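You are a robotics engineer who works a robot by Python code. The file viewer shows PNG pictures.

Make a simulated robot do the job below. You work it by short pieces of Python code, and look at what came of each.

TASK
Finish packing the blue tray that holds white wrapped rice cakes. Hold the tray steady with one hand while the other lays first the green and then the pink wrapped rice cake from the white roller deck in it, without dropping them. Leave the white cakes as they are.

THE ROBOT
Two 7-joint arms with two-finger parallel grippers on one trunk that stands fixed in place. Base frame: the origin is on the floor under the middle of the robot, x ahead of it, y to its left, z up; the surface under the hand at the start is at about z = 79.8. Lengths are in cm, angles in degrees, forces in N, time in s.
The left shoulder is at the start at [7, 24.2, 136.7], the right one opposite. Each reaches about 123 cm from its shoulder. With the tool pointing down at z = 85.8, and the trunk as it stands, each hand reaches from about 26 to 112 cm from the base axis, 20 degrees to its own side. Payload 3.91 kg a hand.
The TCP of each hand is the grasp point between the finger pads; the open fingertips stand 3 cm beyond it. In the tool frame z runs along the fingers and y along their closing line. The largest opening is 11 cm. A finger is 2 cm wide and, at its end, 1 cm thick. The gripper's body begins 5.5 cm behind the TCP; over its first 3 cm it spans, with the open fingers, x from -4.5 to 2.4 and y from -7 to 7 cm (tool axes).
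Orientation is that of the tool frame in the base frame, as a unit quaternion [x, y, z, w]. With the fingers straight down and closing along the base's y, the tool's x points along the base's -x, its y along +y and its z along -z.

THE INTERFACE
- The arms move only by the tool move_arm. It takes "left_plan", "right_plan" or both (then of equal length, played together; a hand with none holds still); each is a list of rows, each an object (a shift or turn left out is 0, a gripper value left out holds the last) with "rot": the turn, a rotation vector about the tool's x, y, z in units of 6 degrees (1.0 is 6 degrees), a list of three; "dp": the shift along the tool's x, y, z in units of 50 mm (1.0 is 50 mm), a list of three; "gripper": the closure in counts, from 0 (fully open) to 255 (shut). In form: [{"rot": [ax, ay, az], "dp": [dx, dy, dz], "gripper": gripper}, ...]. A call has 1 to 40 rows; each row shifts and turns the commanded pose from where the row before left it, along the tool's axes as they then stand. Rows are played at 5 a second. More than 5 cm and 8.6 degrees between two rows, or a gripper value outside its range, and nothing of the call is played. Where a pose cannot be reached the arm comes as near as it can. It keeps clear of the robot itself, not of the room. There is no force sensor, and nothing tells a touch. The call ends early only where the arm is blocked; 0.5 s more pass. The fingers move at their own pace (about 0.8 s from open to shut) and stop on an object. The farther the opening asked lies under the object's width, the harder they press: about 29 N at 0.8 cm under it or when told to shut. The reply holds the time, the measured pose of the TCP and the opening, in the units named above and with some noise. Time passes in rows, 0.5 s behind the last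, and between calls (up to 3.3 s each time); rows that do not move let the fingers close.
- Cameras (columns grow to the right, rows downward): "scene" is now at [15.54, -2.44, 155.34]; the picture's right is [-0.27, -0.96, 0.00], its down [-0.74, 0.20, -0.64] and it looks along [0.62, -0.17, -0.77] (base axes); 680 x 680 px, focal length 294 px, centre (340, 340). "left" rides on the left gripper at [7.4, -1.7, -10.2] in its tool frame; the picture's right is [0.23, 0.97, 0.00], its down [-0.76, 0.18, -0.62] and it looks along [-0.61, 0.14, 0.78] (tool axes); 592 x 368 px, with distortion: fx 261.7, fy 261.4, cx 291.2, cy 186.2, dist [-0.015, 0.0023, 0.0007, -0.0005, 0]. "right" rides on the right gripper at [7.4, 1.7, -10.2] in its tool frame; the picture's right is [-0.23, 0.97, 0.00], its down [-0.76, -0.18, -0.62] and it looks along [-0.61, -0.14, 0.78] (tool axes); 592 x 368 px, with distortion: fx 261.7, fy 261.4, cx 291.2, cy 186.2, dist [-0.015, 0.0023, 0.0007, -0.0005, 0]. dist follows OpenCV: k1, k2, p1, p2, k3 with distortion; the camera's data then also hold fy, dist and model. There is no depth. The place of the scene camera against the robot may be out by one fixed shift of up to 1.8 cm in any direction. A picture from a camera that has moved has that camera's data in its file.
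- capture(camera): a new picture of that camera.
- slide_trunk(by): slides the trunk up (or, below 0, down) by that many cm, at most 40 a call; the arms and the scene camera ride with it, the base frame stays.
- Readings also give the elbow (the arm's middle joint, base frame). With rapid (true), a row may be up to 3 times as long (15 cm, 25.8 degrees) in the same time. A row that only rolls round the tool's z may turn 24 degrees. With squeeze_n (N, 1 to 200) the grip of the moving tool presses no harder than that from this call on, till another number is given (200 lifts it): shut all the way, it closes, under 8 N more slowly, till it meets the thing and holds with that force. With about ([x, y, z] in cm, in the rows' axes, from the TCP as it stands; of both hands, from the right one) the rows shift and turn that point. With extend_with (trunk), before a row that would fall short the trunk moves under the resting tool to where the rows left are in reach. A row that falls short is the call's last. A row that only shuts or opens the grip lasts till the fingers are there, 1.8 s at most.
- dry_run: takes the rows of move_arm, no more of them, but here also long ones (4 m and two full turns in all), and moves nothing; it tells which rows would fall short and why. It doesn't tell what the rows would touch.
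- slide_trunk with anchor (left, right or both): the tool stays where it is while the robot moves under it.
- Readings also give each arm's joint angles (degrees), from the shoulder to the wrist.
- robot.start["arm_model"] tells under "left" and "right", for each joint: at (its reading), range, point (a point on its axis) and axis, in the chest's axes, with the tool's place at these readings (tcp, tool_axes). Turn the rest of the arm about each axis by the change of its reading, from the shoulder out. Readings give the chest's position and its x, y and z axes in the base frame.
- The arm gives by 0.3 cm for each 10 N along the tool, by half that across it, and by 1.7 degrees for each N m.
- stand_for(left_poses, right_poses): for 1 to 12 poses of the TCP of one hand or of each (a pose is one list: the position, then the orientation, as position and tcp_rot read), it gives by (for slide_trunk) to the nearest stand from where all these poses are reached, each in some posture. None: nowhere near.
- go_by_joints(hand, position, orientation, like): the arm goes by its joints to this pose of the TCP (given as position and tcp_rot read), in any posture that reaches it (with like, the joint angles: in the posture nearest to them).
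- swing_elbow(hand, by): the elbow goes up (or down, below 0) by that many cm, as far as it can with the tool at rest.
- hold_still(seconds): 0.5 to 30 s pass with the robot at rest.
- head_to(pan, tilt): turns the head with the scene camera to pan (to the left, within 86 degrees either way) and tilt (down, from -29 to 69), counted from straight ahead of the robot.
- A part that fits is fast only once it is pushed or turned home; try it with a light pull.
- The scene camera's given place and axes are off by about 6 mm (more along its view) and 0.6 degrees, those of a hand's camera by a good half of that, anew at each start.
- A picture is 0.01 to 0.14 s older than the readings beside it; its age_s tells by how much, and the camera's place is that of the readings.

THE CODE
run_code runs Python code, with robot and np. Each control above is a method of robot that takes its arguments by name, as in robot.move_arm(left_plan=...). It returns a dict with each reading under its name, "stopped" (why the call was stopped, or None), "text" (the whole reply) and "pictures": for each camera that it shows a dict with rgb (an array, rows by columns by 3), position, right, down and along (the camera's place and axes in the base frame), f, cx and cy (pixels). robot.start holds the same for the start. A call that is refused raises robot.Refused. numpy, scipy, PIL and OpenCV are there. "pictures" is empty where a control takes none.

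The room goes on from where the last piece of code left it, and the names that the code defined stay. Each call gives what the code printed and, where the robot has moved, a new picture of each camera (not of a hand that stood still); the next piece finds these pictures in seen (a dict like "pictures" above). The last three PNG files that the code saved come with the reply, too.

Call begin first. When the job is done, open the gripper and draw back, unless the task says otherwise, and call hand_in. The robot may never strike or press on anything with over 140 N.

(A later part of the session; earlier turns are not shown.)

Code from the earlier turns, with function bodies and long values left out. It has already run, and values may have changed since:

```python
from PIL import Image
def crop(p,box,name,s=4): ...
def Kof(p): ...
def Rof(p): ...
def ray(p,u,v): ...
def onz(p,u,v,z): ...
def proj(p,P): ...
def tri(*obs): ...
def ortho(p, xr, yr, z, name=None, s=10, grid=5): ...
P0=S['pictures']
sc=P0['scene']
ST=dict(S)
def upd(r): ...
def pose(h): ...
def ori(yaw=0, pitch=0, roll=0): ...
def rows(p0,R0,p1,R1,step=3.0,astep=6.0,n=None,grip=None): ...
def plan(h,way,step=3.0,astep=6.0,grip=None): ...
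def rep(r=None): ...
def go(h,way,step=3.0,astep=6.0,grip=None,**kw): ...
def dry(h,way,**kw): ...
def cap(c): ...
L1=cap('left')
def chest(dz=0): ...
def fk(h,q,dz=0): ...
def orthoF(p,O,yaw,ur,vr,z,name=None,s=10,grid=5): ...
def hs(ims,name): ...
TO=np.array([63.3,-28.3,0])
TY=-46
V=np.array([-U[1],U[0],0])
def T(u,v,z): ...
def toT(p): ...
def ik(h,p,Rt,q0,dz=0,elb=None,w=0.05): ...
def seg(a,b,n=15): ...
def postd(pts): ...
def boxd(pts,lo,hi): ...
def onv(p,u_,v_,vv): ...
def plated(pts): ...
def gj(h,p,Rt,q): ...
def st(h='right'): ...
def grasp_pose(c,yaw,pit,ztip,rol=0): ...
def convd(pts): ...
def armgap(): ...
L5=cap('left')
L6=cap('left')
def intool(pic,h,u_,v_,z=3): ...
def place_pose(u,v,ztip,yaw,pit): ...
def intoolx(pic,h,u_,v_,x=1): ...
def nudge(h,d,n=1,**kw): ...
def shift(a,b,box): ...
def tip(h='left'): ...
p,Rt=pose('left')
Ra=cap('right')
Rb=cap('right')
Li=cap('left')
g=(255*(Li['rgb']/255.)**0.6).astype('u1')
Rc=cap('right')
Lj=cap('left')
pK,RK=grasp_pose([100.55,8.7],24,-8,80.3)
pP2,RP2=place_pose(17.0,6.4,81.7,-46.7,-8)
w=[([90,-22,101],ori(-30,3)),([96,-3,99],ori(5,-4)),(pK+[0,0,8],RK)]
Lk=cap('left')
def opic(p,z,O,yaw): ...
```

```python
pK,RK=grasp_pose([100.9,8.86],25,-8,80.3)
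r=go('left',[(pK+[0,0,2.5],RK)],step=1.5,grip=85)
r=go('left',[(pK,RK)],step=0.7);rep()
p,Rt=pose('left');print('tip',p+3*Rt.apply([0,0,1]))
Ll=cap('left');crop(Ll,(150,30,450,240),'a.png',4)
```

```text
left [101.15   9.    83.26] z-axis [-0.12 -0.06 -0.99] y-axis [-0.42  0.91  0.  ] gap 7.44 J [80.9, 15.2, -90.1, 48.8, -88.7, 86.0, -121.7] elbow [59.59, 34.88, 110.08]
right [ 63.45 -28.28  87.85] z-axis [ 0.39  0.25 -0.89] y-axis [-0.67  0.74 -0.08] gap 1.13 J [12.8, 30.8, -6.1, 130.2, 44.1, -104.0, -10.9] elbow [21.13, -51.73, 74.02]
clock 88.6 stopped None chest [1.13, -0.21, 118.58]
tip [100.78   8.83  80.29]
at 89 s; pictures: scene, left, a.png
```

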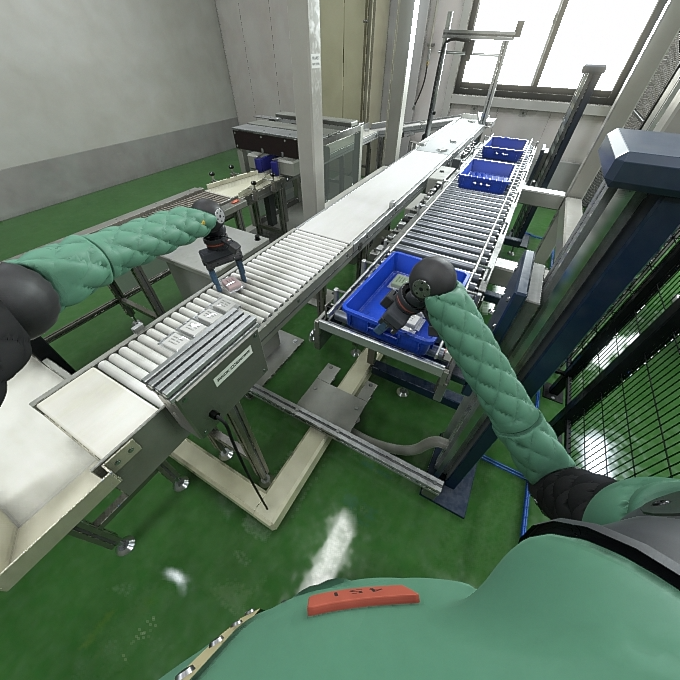

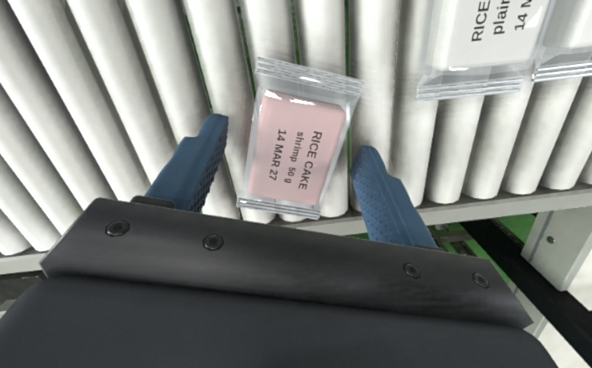

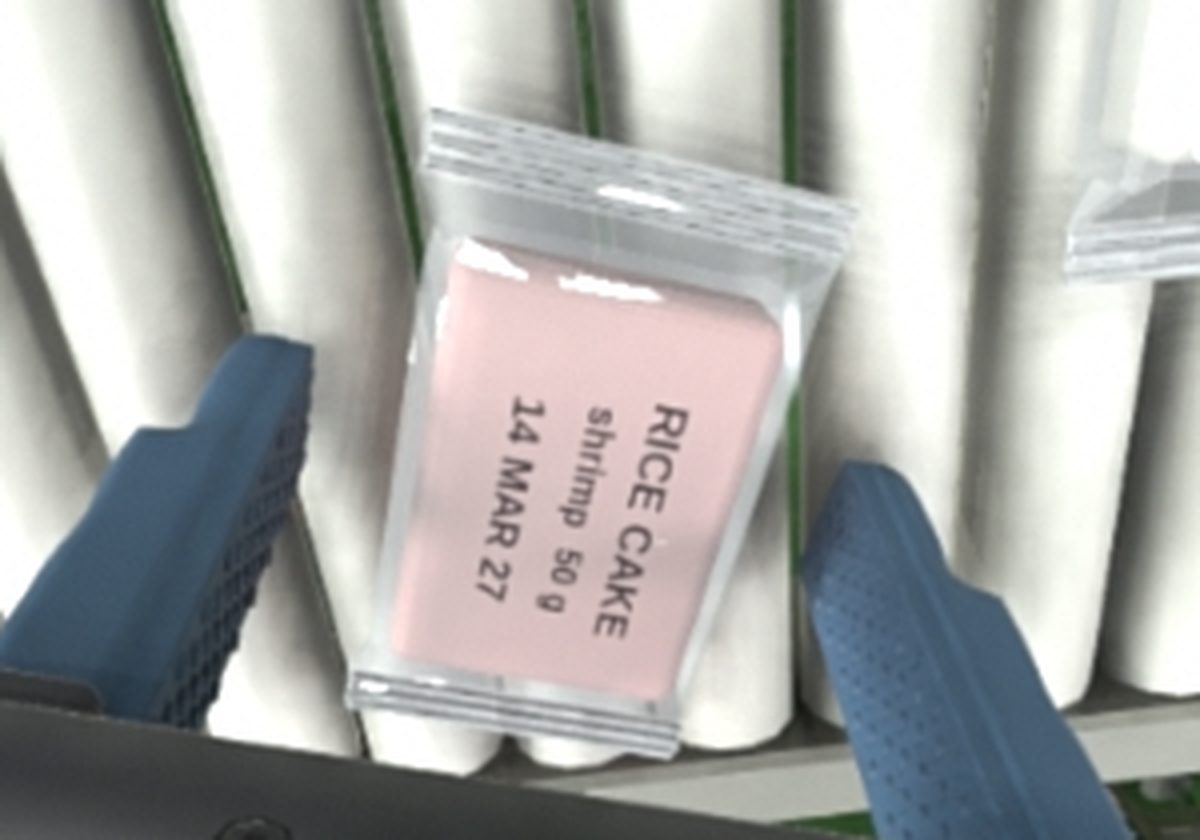

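```python
r=upd(robot.move_arm(left_plan=[{'gripper':110},{'gripper':125},{'gripper':135},{'gripper':255},{'gripper':255}],squeeze_n=10));rep()
tipK=tip();print(tipK);Lm=cap('left')
r=nudge('left',[0,0,3],4);rep()
Ln=cap('left');print(shift(Lm,Ln,(268,125,322,190)));hs([np.array(Image.fromarray(p['rgb']).crop((170,40,420,230)).resize((750,570),Image.LANCZOS)) for p in (Lm,Ln)],'a.png')
```

```text
left [101.23   9.14  83.4 ] z-axis [-0.13 -0.06 -0.99] y-axis [-0.42  0.91  0.  ] gap 5.35 J [80.9, 15.2, -90.0, 48.8, -88.5, 86.1, -121.8] elbow [59.59, 34.88, 110.08]
right [ 63.45 -28.28  87.85] z-axis [ 0.39  0.25 -0.89] y-axis [-0.67  0.74 -0.08] gap 1.13 J [12.8, 30.8, -6.1, 130.2, 44.1, -104.1, -10.9] elbow [21.13, -51.73, 74.02]
clock 90.9 stopped None chest [1.14, -0.22, 118.58]
[-0.72 52.9  80.43]
left [101.35   9.08  86.41] z-axis [-0.13 -0.06 -0.99] y-axis [-0.42  0.91  0.  ] gap 5.35 J [82.4, 15.6, -89.5, 49.7, -88.0, 87.8, -121.3] elbow [59.35, 35.08, 111.61]
right [ 63.45 -28.28  87.85] z-axis [ 0.39  0.25 -0.89] y-axis [-0.67  0.74 -0.08] gap 1.13 J [12.8, 30.8, -6.1, 130.2, 44.1, -104.0, -10.9] elbow [21.13, -51.73, 74.02]
clock 92.2 stopped None chest [1.13, -0.21, 118.58]
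(0.0, 0.0, 1.0)
at 92 s; pictures: scene, left, a.png
```

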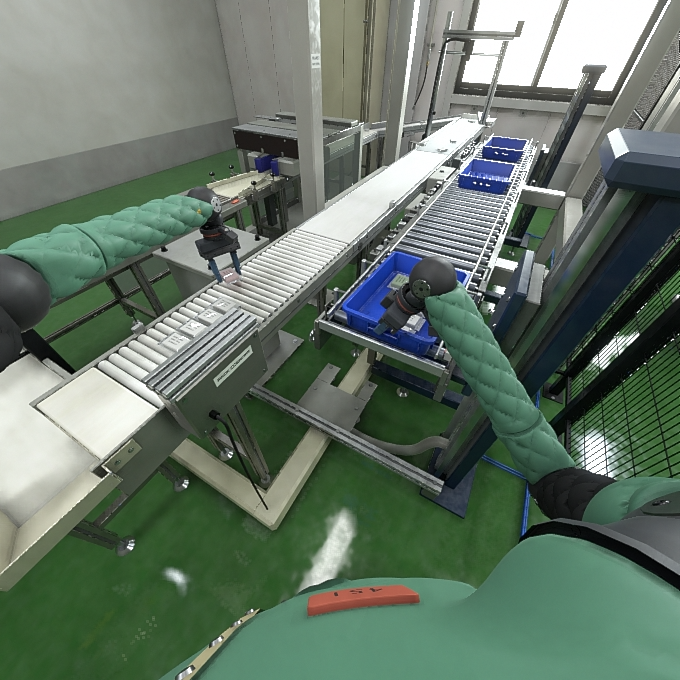

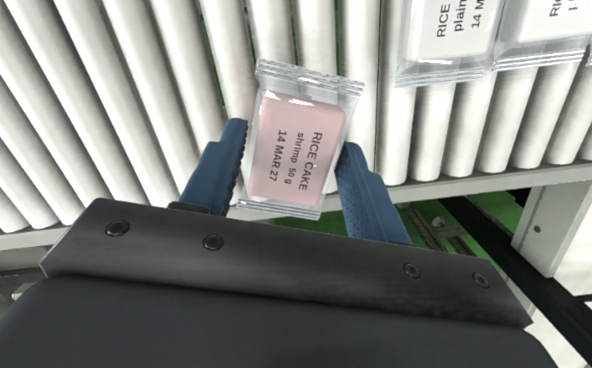

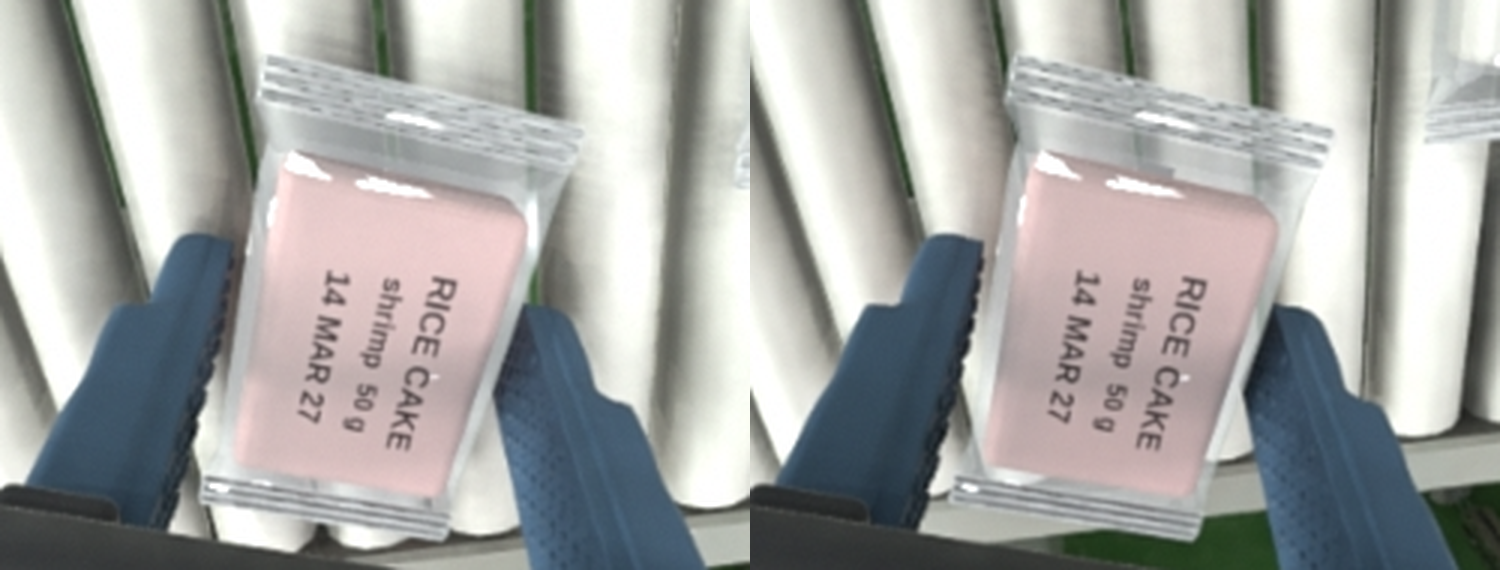

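```python
pP2,RP2=place_pose(16.8,6.45,81.8,-46.7,-8)
w=[([100.5,8,96],RK),([95,-12,98],ori(-12,-8)),(T(18,17,98),ori(-42,-8)),(pP2+[0,0,11],RP2)]
dry('left',w+[(pP2,RP2)],step=4,astep=8)
r=go('left',w,step=2,astep=5);rep();print(armgap(),tip())
Lo=cap('left');crop(Lo,(120,0,460,240),'a.png',3)
hs([orthoF(Lo,TO,TY,(8,32),(-4,16),z,s=28,grid=2) for z in (81.3,82.1)],'b.png')
crop(cap('scene'),(330,170,490,370),'c.png',5)
```

```text
every row is in reach
left [ 79.93 -36.19  95.52] z-axis [-0.1   0.1  -0.99] y-axis [ 0.73  0.69 -0.  ] gap 5.35 J [87.9, -14.3, -90.8, 53.5, -88.8, 95.5, -158.6] elbow [58.32, 7.67, 116.65]
right [ 63.45 -28.28  87.84] z-axis [ 0.39  0.25 -0.89] y-axis [-0.67  0.74 -0.08] gap 1.13 J [13.1, 30.7, -6.5, 130.2, 43.8, -104.3, -10.6] elbow [21.18, -51.42, 73.95]
clock 99.0 stopped None chest [1.07, -0.52, 118.59]
19.582284766282307 [16.81  6.48 92.55]
at 99 s; pictures: scene, left, a.png, b.png, c.png
```

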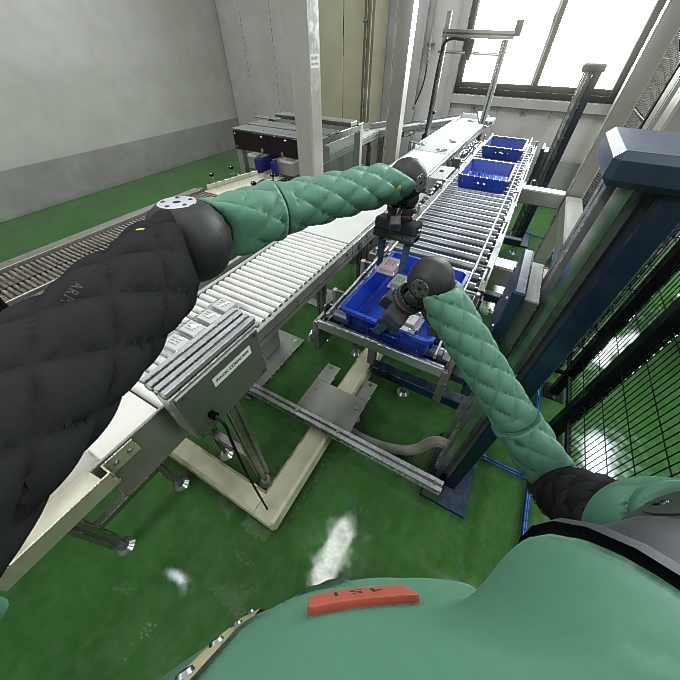

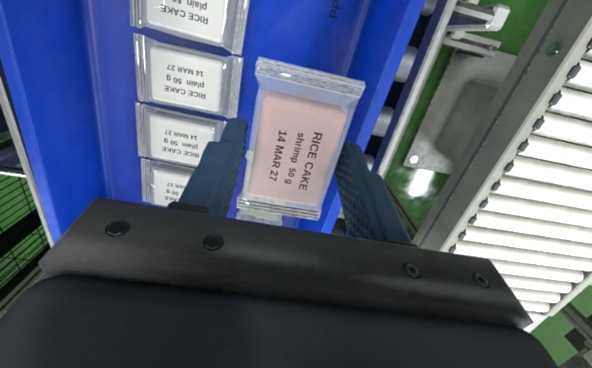

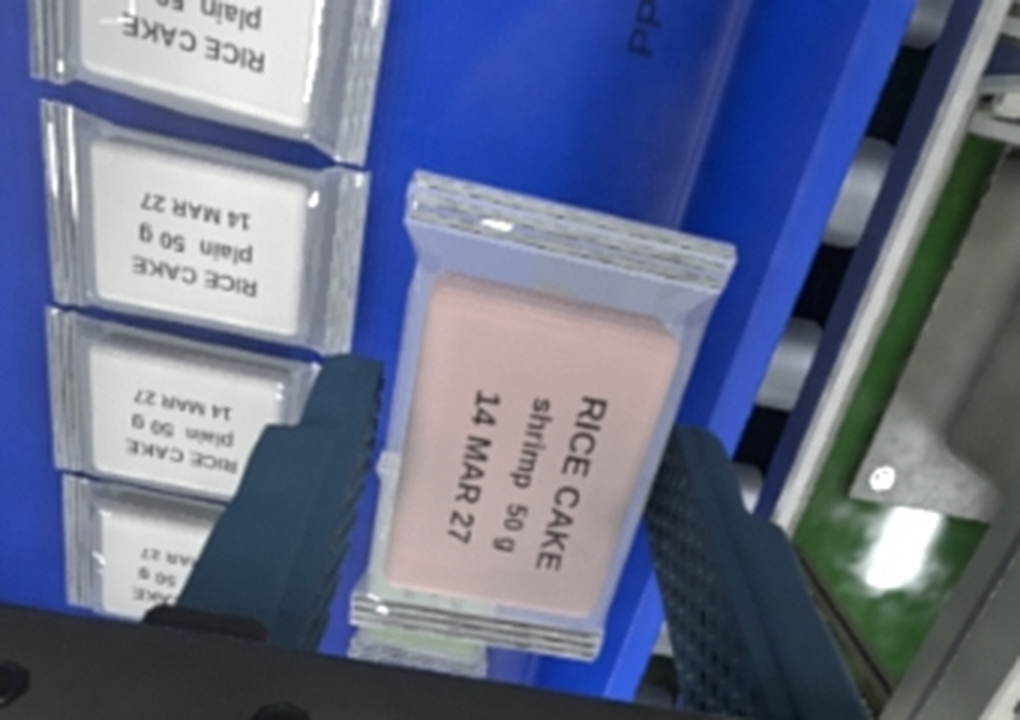

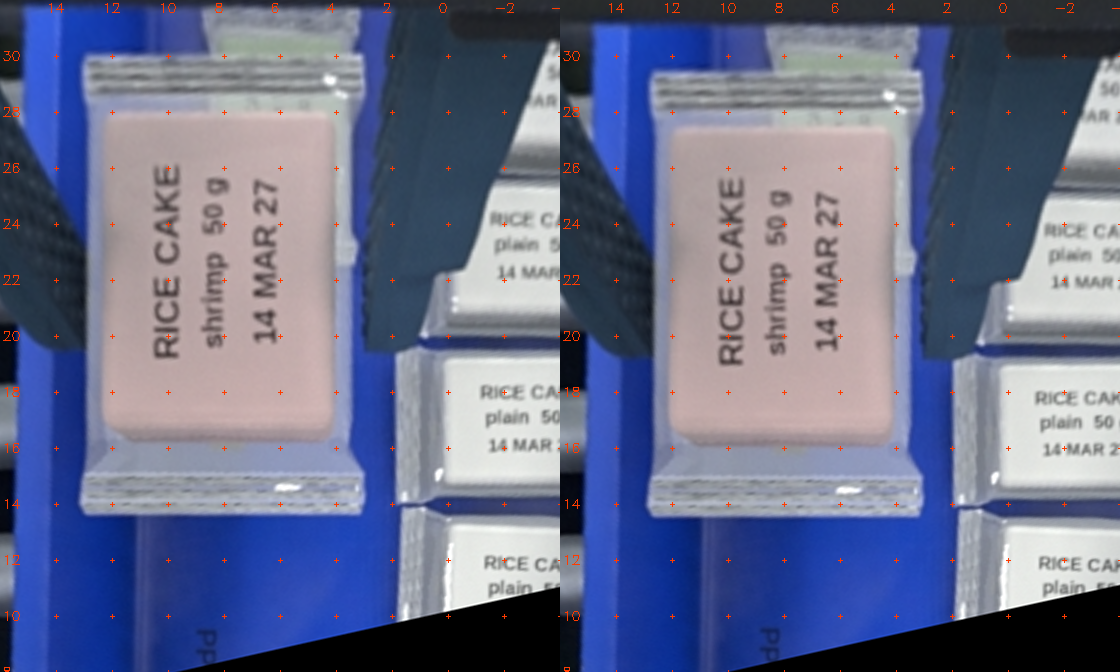

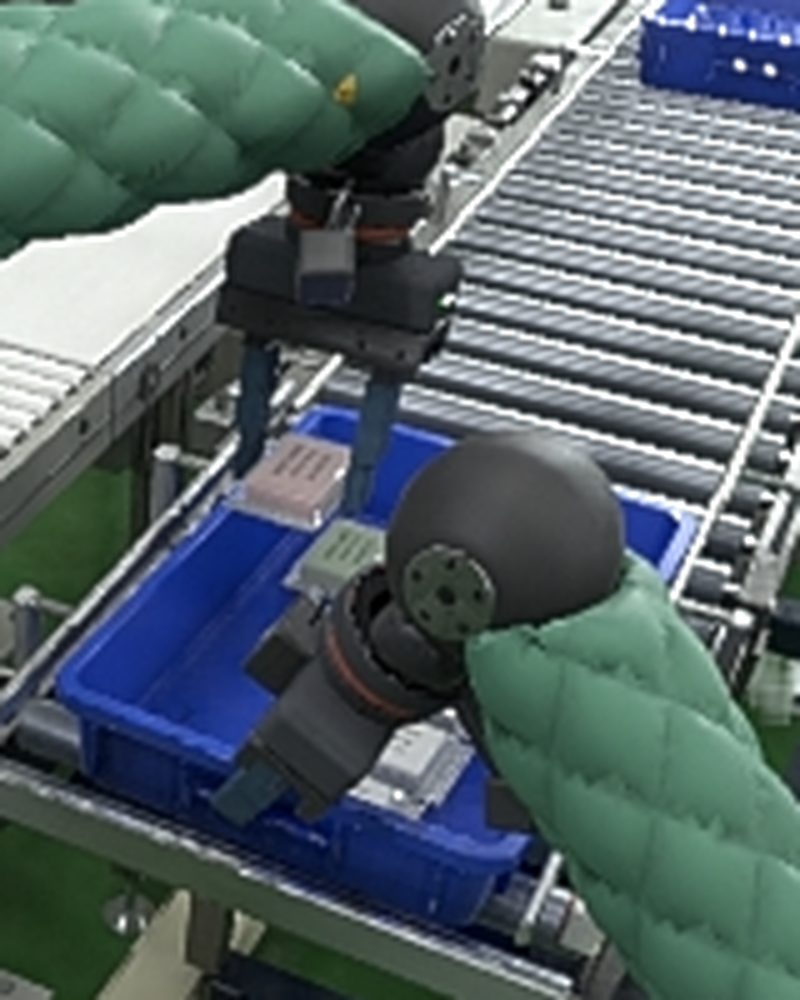

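```python
pP2,RP2=place_pose(16.7,6.4,81.85,-46.7,-8)
r=go('left',[(pP2+[0,0,5],RP2)],step=1.5);print(tip(),r['stopped'])
if not r['stopped']:
    r=go('left',[(pP2+[0,0,1.2],RP2)],step=1.0)
rep();print(armgap(),tip())
Lp=cap('left');crop(Lp,(120,0,460,260),'a.png',3)
Rp=cap('right');crop(Rp,(0,100,300,300),'b.png',3)
crop(cap('scene'),(330,190,490,370),'c.png',5)
```

```text
[16.78  6.38 87.11] None
left [ 79.58 -36.15  85.93] z-axis [-0.09  0.1  -0.99] y-axis [ 0.73  0.69 -0.  ] gap 5.35 J [82.5, -15.0, -94.6, 51.8, -91.7, 90.3, -159.4] elbow [57.7, 6.58, 111.85]
right [ 63.45 -28.28  87.84] z-axis [ 0.39  0.25 -0.89] y-axis [-0.67  0.74 -0.09] gap 1.13 J [13.1, 30.7, -6.5, 130.2, 43.8, -104.3, -10.6] elbow [21.18, -51.42, 73.95]
clock 101.7 stopped None chest [1.09, -0.5, 118.59]
17.94008129000599 [16.55  6.26 82.96]
at 102 s; pictures: scene, left, a.png, b.png, c.png
```

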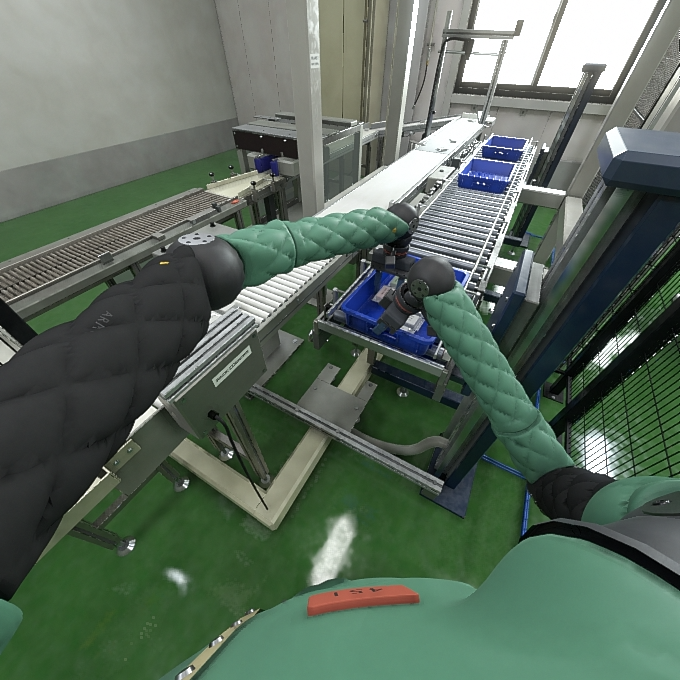

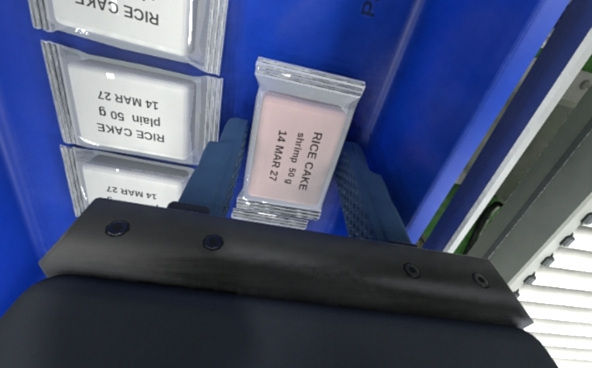

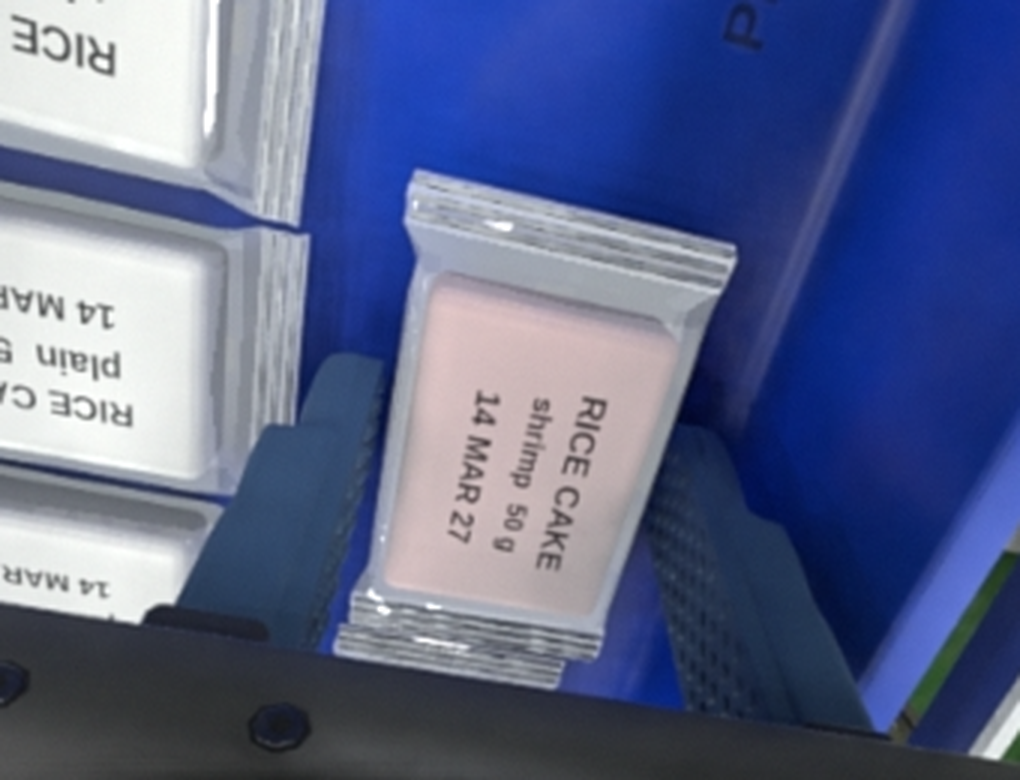

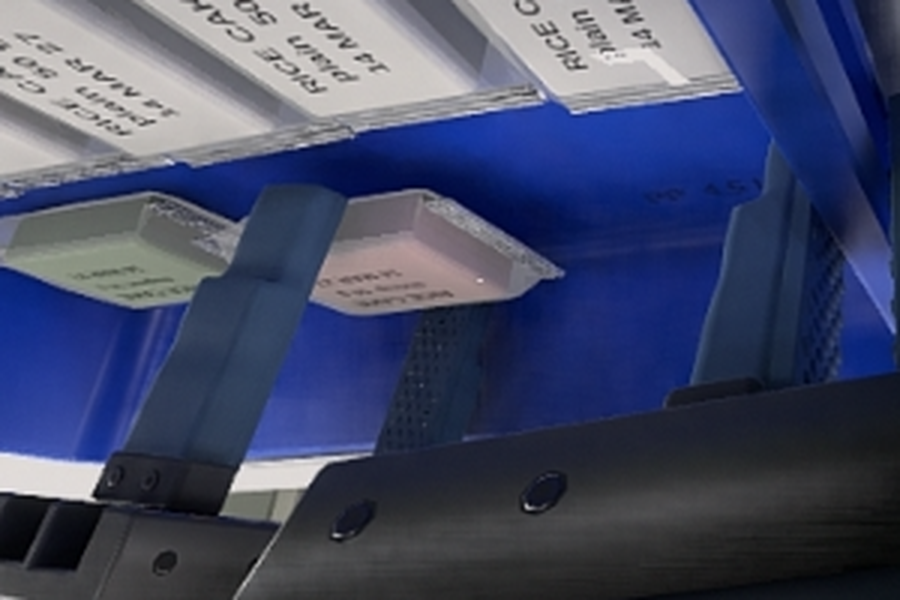

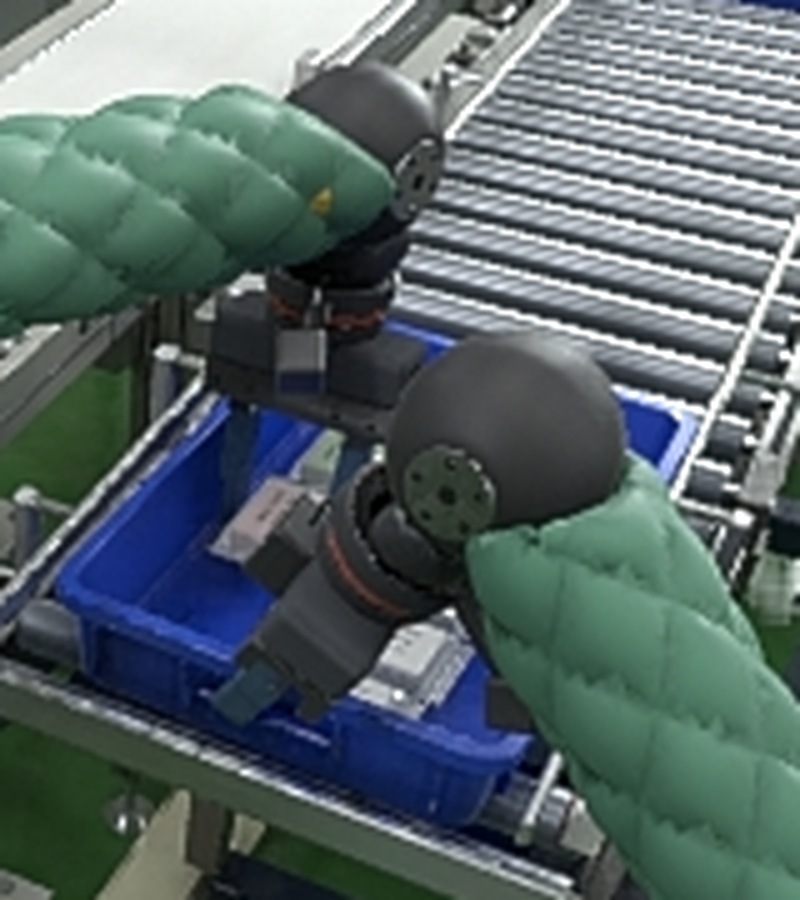

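```python
prev=Rp
for d in (-0.6,-0.3,-0.2,-0.15):
    r=nudge('left',np.array([0,0,d])+(0.1*V if d==-0.6 else 0),2);cur=cap('right');Lq=cap('left')
    s=shift(prev,cur,(118,152,185,200)) if d!=-0.6 else None
    print(tip(),'pink in right cam',s,'in hand',shift(Lp,Lq,(268,125,322,190)));prev=cur
crop(cur,(0,100,300,300),'b.png',3);crop(Lq,(120,0,460,260),'a.png',3)
```

```text
[16.64  6.5  82.2 ] pink in right cam None in hand (0.0, 0.0, 1.0)
[16.6   6.46 82.02] pink in right cam (0.0, -2.75, 0.99) in hand (0.0, 0.0, 0.99)
[16.57  6.33 81.71] pink in right cam (1.5, -2.5, 0.99) in hand (0.0, 0.0, 0.99)
[16.74  6.39 81.72] pink in right cam (-1.0, -0.5, 0.99) in hand (0.0, 0.0, 0.99)
at 105 s; pictures: scene, left, b.png, a.png
```

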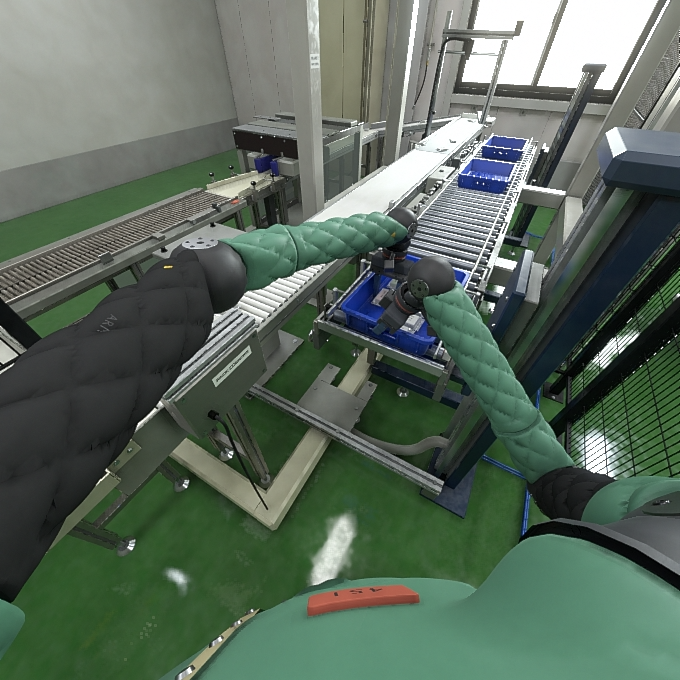

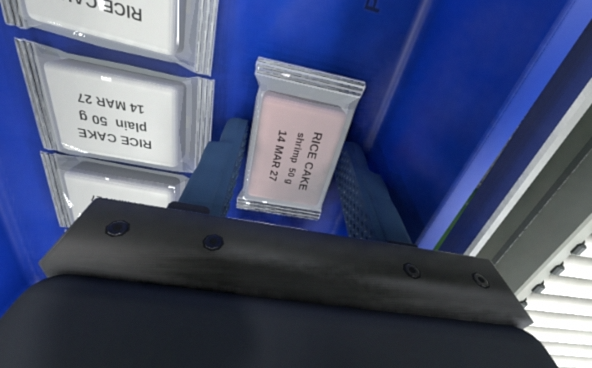

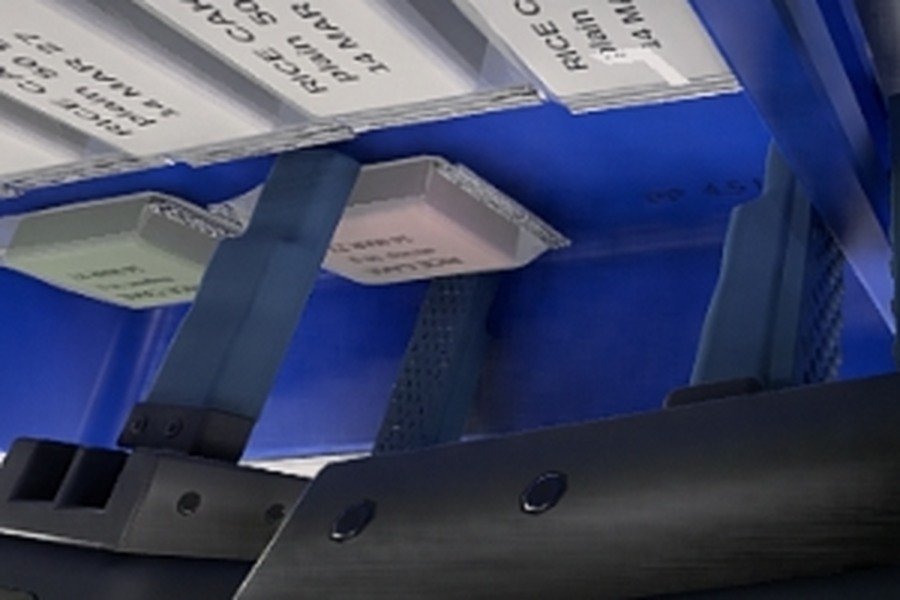

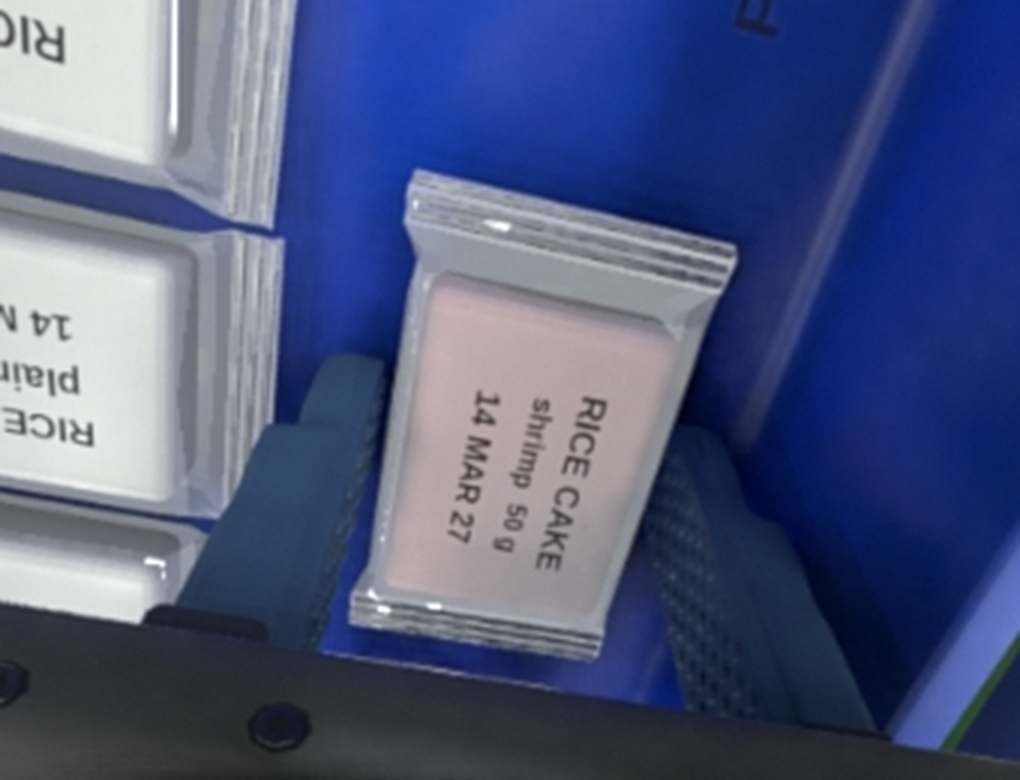

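```python
r=nudge('left',[0,0,-0.12],2);cur=cap('right');s=shift(prev,cur,(118,152,185,200));print(tip(),s)
if abs(s[1])<=0.5:
    r=upd(robot.move_arm(left_plan=[{'gripper':116}]*3));print(tip(),ST['left_finger_gap'])
    c2=cap('right');print('pink moved',shift(cur,c2,(122,152,185,195)))
    r=nudge('left',[0,0,3],5);c3=cap('right');print('pink moved',shift(c2,c3,(122,152,185,195)))
    r=go('left',[(T(17.5,6.8,96),RP2),(T(18,9,103),ori(-46,0))],step=2.5);rep()
    Lr=cap('left');hs([orthoF(Lr,TO,TY,(4,38),(-14,16),82.9,s=24,grid=5)],'a.png')
```

```text
[16.78  6.42 81.71] (0.0, 0.25, 0.99)
[16.65  6.52 81.5 ] 5.94
pink moved (0.5, 0.0, 0.99)
pink moved (0.0, 0.0, 0.99)
left [ 82.04 -35.02 102.94] z-axis [ 0.  0. -1.] y-axis [0.72 0.7  0.  ] gap 5.94 J [92.0, -10.6, -87.9, 58.1, -89.8, 92.2, -157.2] elbow [59.48, 10.33, 120.63]
right [ 63.44 -28.29  87.84] z-axis [ 0.39  0.25 -0.89] y-axis [-0.67  0.74 -0.09] gap 1.13 J [13.0, 30.7, -6.5, 130.2, 43.9, -104.2, -10.7] elbow [21.36, -51.44, 73.82]
clock 110.0 stopped None chest [1.09, -0.47, 118.59]
at 110 s; pictures: scene, left, a.png
```

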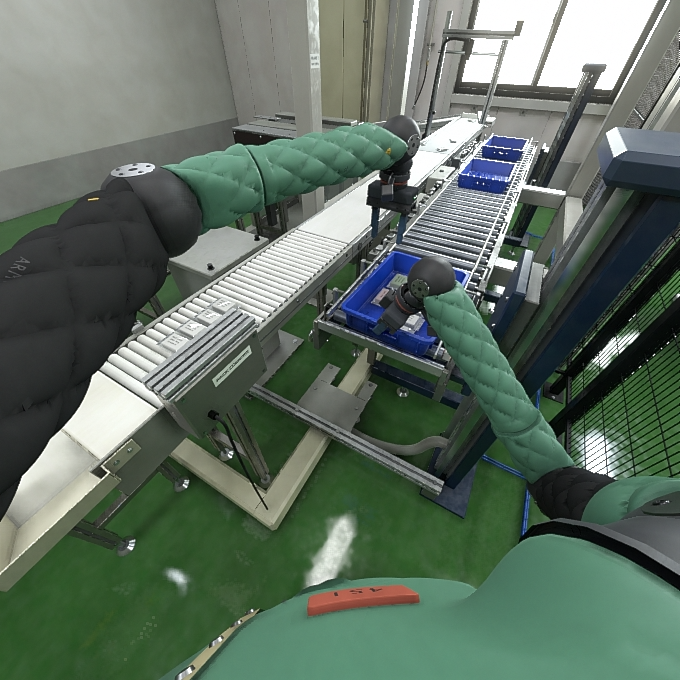

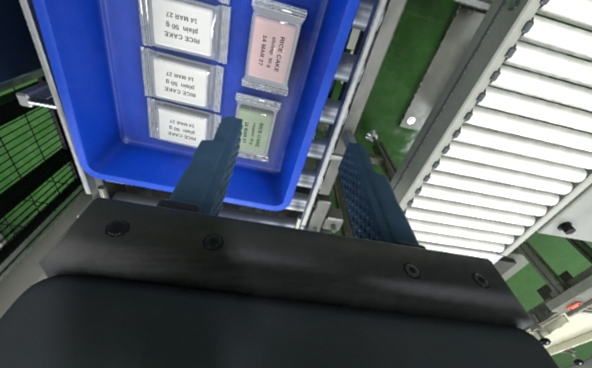

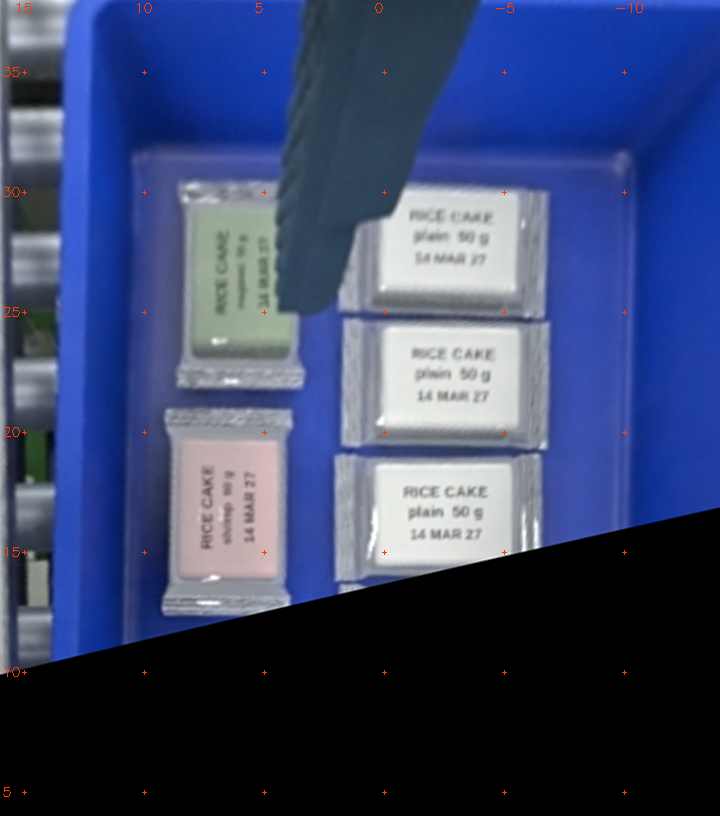

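```python
r=go('left',[([86,-18,105],ori(-30,0)),([82,2,106],ori(0,0))],grip=0);
Rs=cap('right')
r=upd(robot.move_arm(right_plan=[{'gripper':215},{'gripper':195},{'gripper':170},{'gripper':160},{'gripper':160}]));st();print(ST['right_finger_gap'])
Rt_=cap('right');print('tray shift px',shift(Rs,Rt_,(60,85,230,135)))
r=upd(robot.slide_trunk(by=6));st()
if not r['stopped']: r=upd(robot.slide_trunk(by=16));st()
r=upd(robot.move_arm(right_plan=[{'gripper':0}]));rep()
crop(cap('scene'),(150,230,500,450),'a.png',4)
```

```text
right [63.59, -28.37, 87.75] [12.8, 30.8, -6.5, 130.3, 43.0, -103.8, -10.6] [20.86, -51.63, 73.99] post 17.4 conv 9.7 plate 11.0 None
4.15
tray shift px (2.75, -2.0, 0.87)
right [63.54, -28.1, 93.82] [12.6, 30.8, -6.4, 130.3, 42.9, -103.8, -10.7] [20.71, -51.52, 79.88] post 17.4 conv 14.4 plate 11.1 None
right [63.64, -28.24, 109.8] [12.7, 30.8, -6.4, 130.5, 43.0, -104.0, -10.6] [20.75, -51.99, 96.01] post 17.4 conv 26.6 plate 15.3 None
left [ 81.89   2.07 127.75] z-axis [ 0. -0. -1.] y-axis [0. 1. 0.] gap 10.98 J [92.2, 27.5, -85.6, 93.0, -88.3, 95.0, -114.4] elbow [56.8, 46.12, 142.9]
right [ 63.63 -28.34 109.84] z-axis [ 0.4   0.24 -0.89] y-axis [-0.66  0.75 -0.09] gap 10.97 J [12.7, 30.8, -6.3, 130.6, 43.2, -104.1, -10.5] elbow [20.75, -51.99, 96.01]
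clock 119.5 stopped None chest [1.21, -0.12, 140.48]
at 120 s; pictures: scene, right, left, a.png
```

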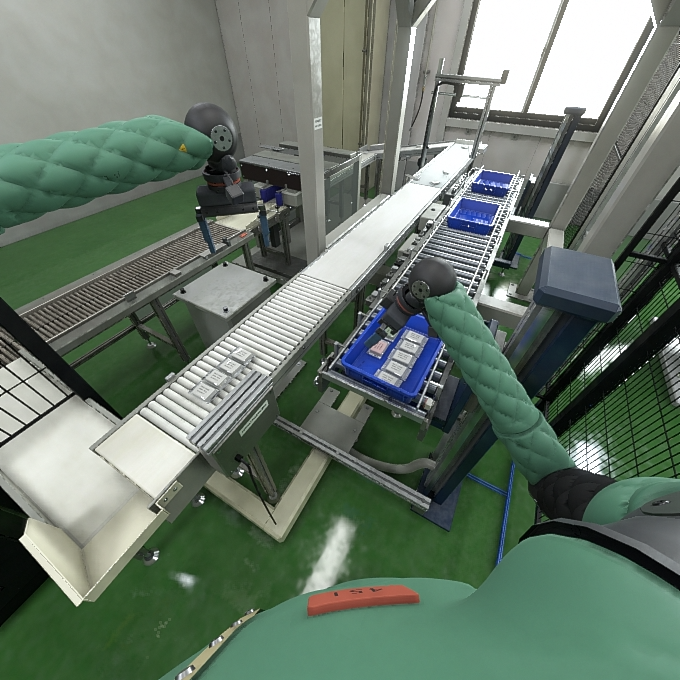

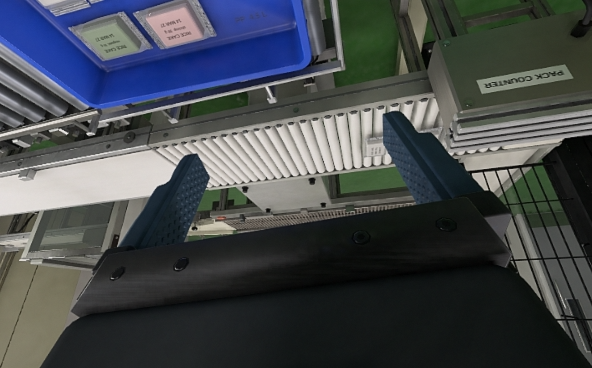

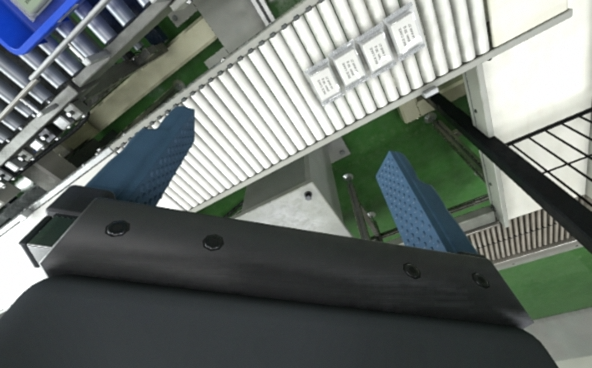

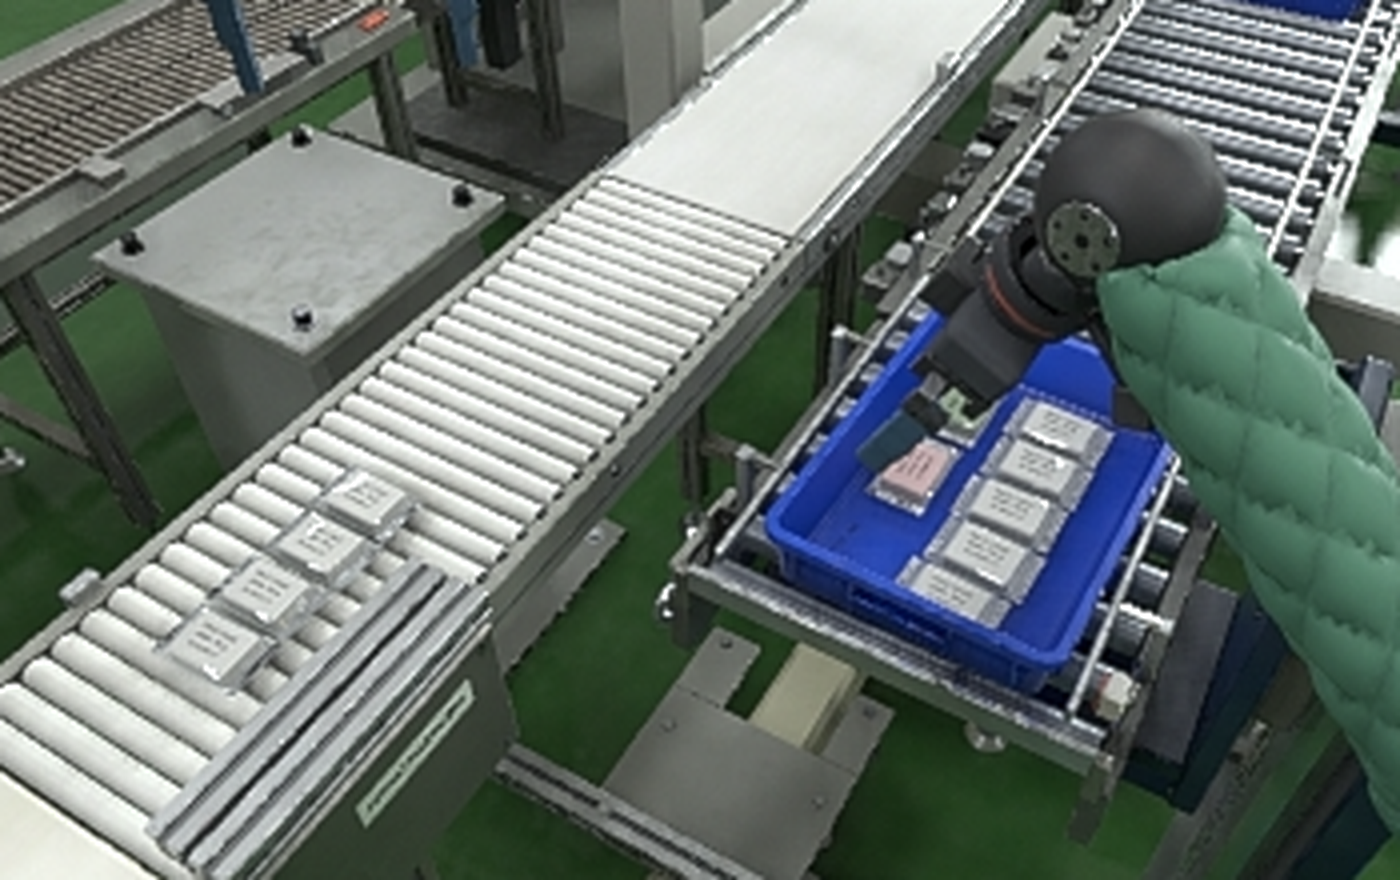

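```python
a=cap('right');upd(robot.hold_still(seconds=2));b=cap('right');s9=cap('scene');l9=cap('left')
print('drift',shift(a,b,(80,10,220,70)))
hs([orthoF(p,TO,TY,(-6,40),(-18,18),87.6,s=14) for p in (sc,s9)],'a.png')
hs([ortho(p,(70,100),(2,32),81.7,s=18) for p in (P0['left'],l9)],'b.png')
```

```text
drift (0.0, 0.0, 1.0)
at 122 s; pictures: scene, a.png, b.png
```

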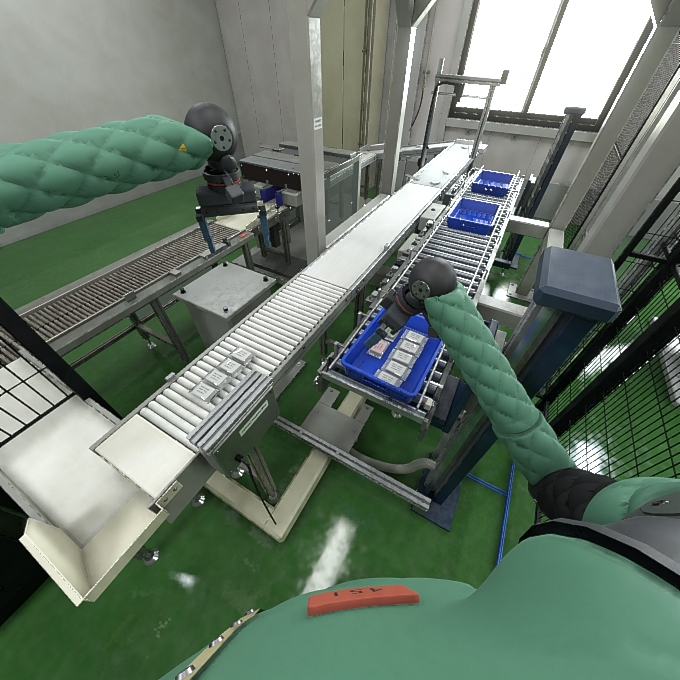

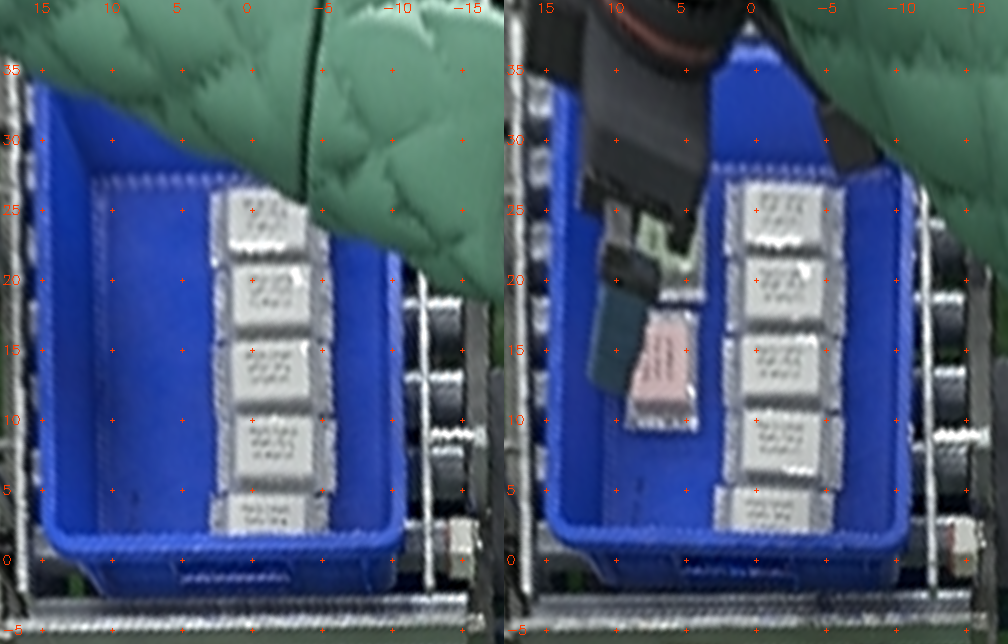

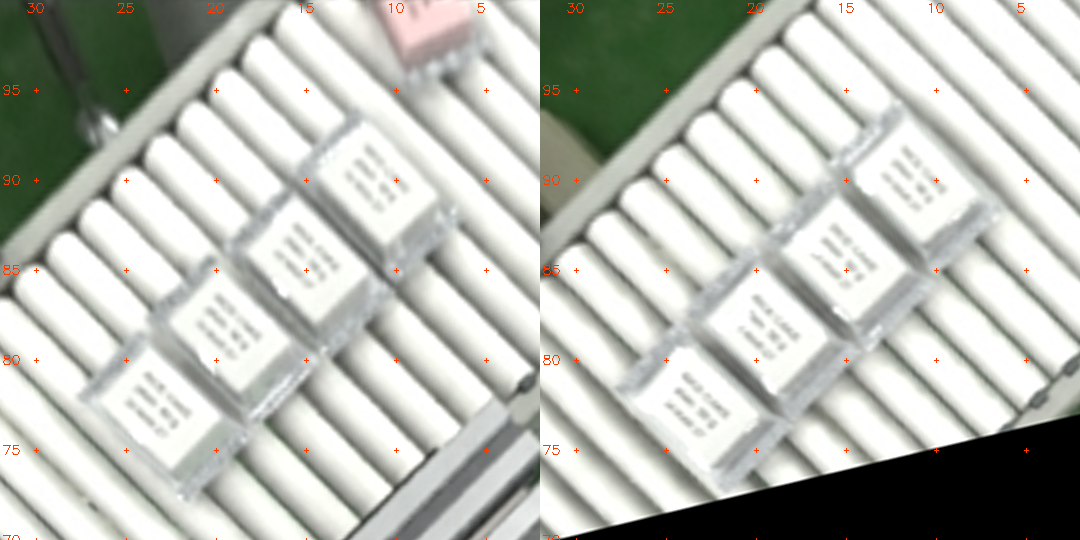

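Request:
hand_in()

```text
Handed in.
```

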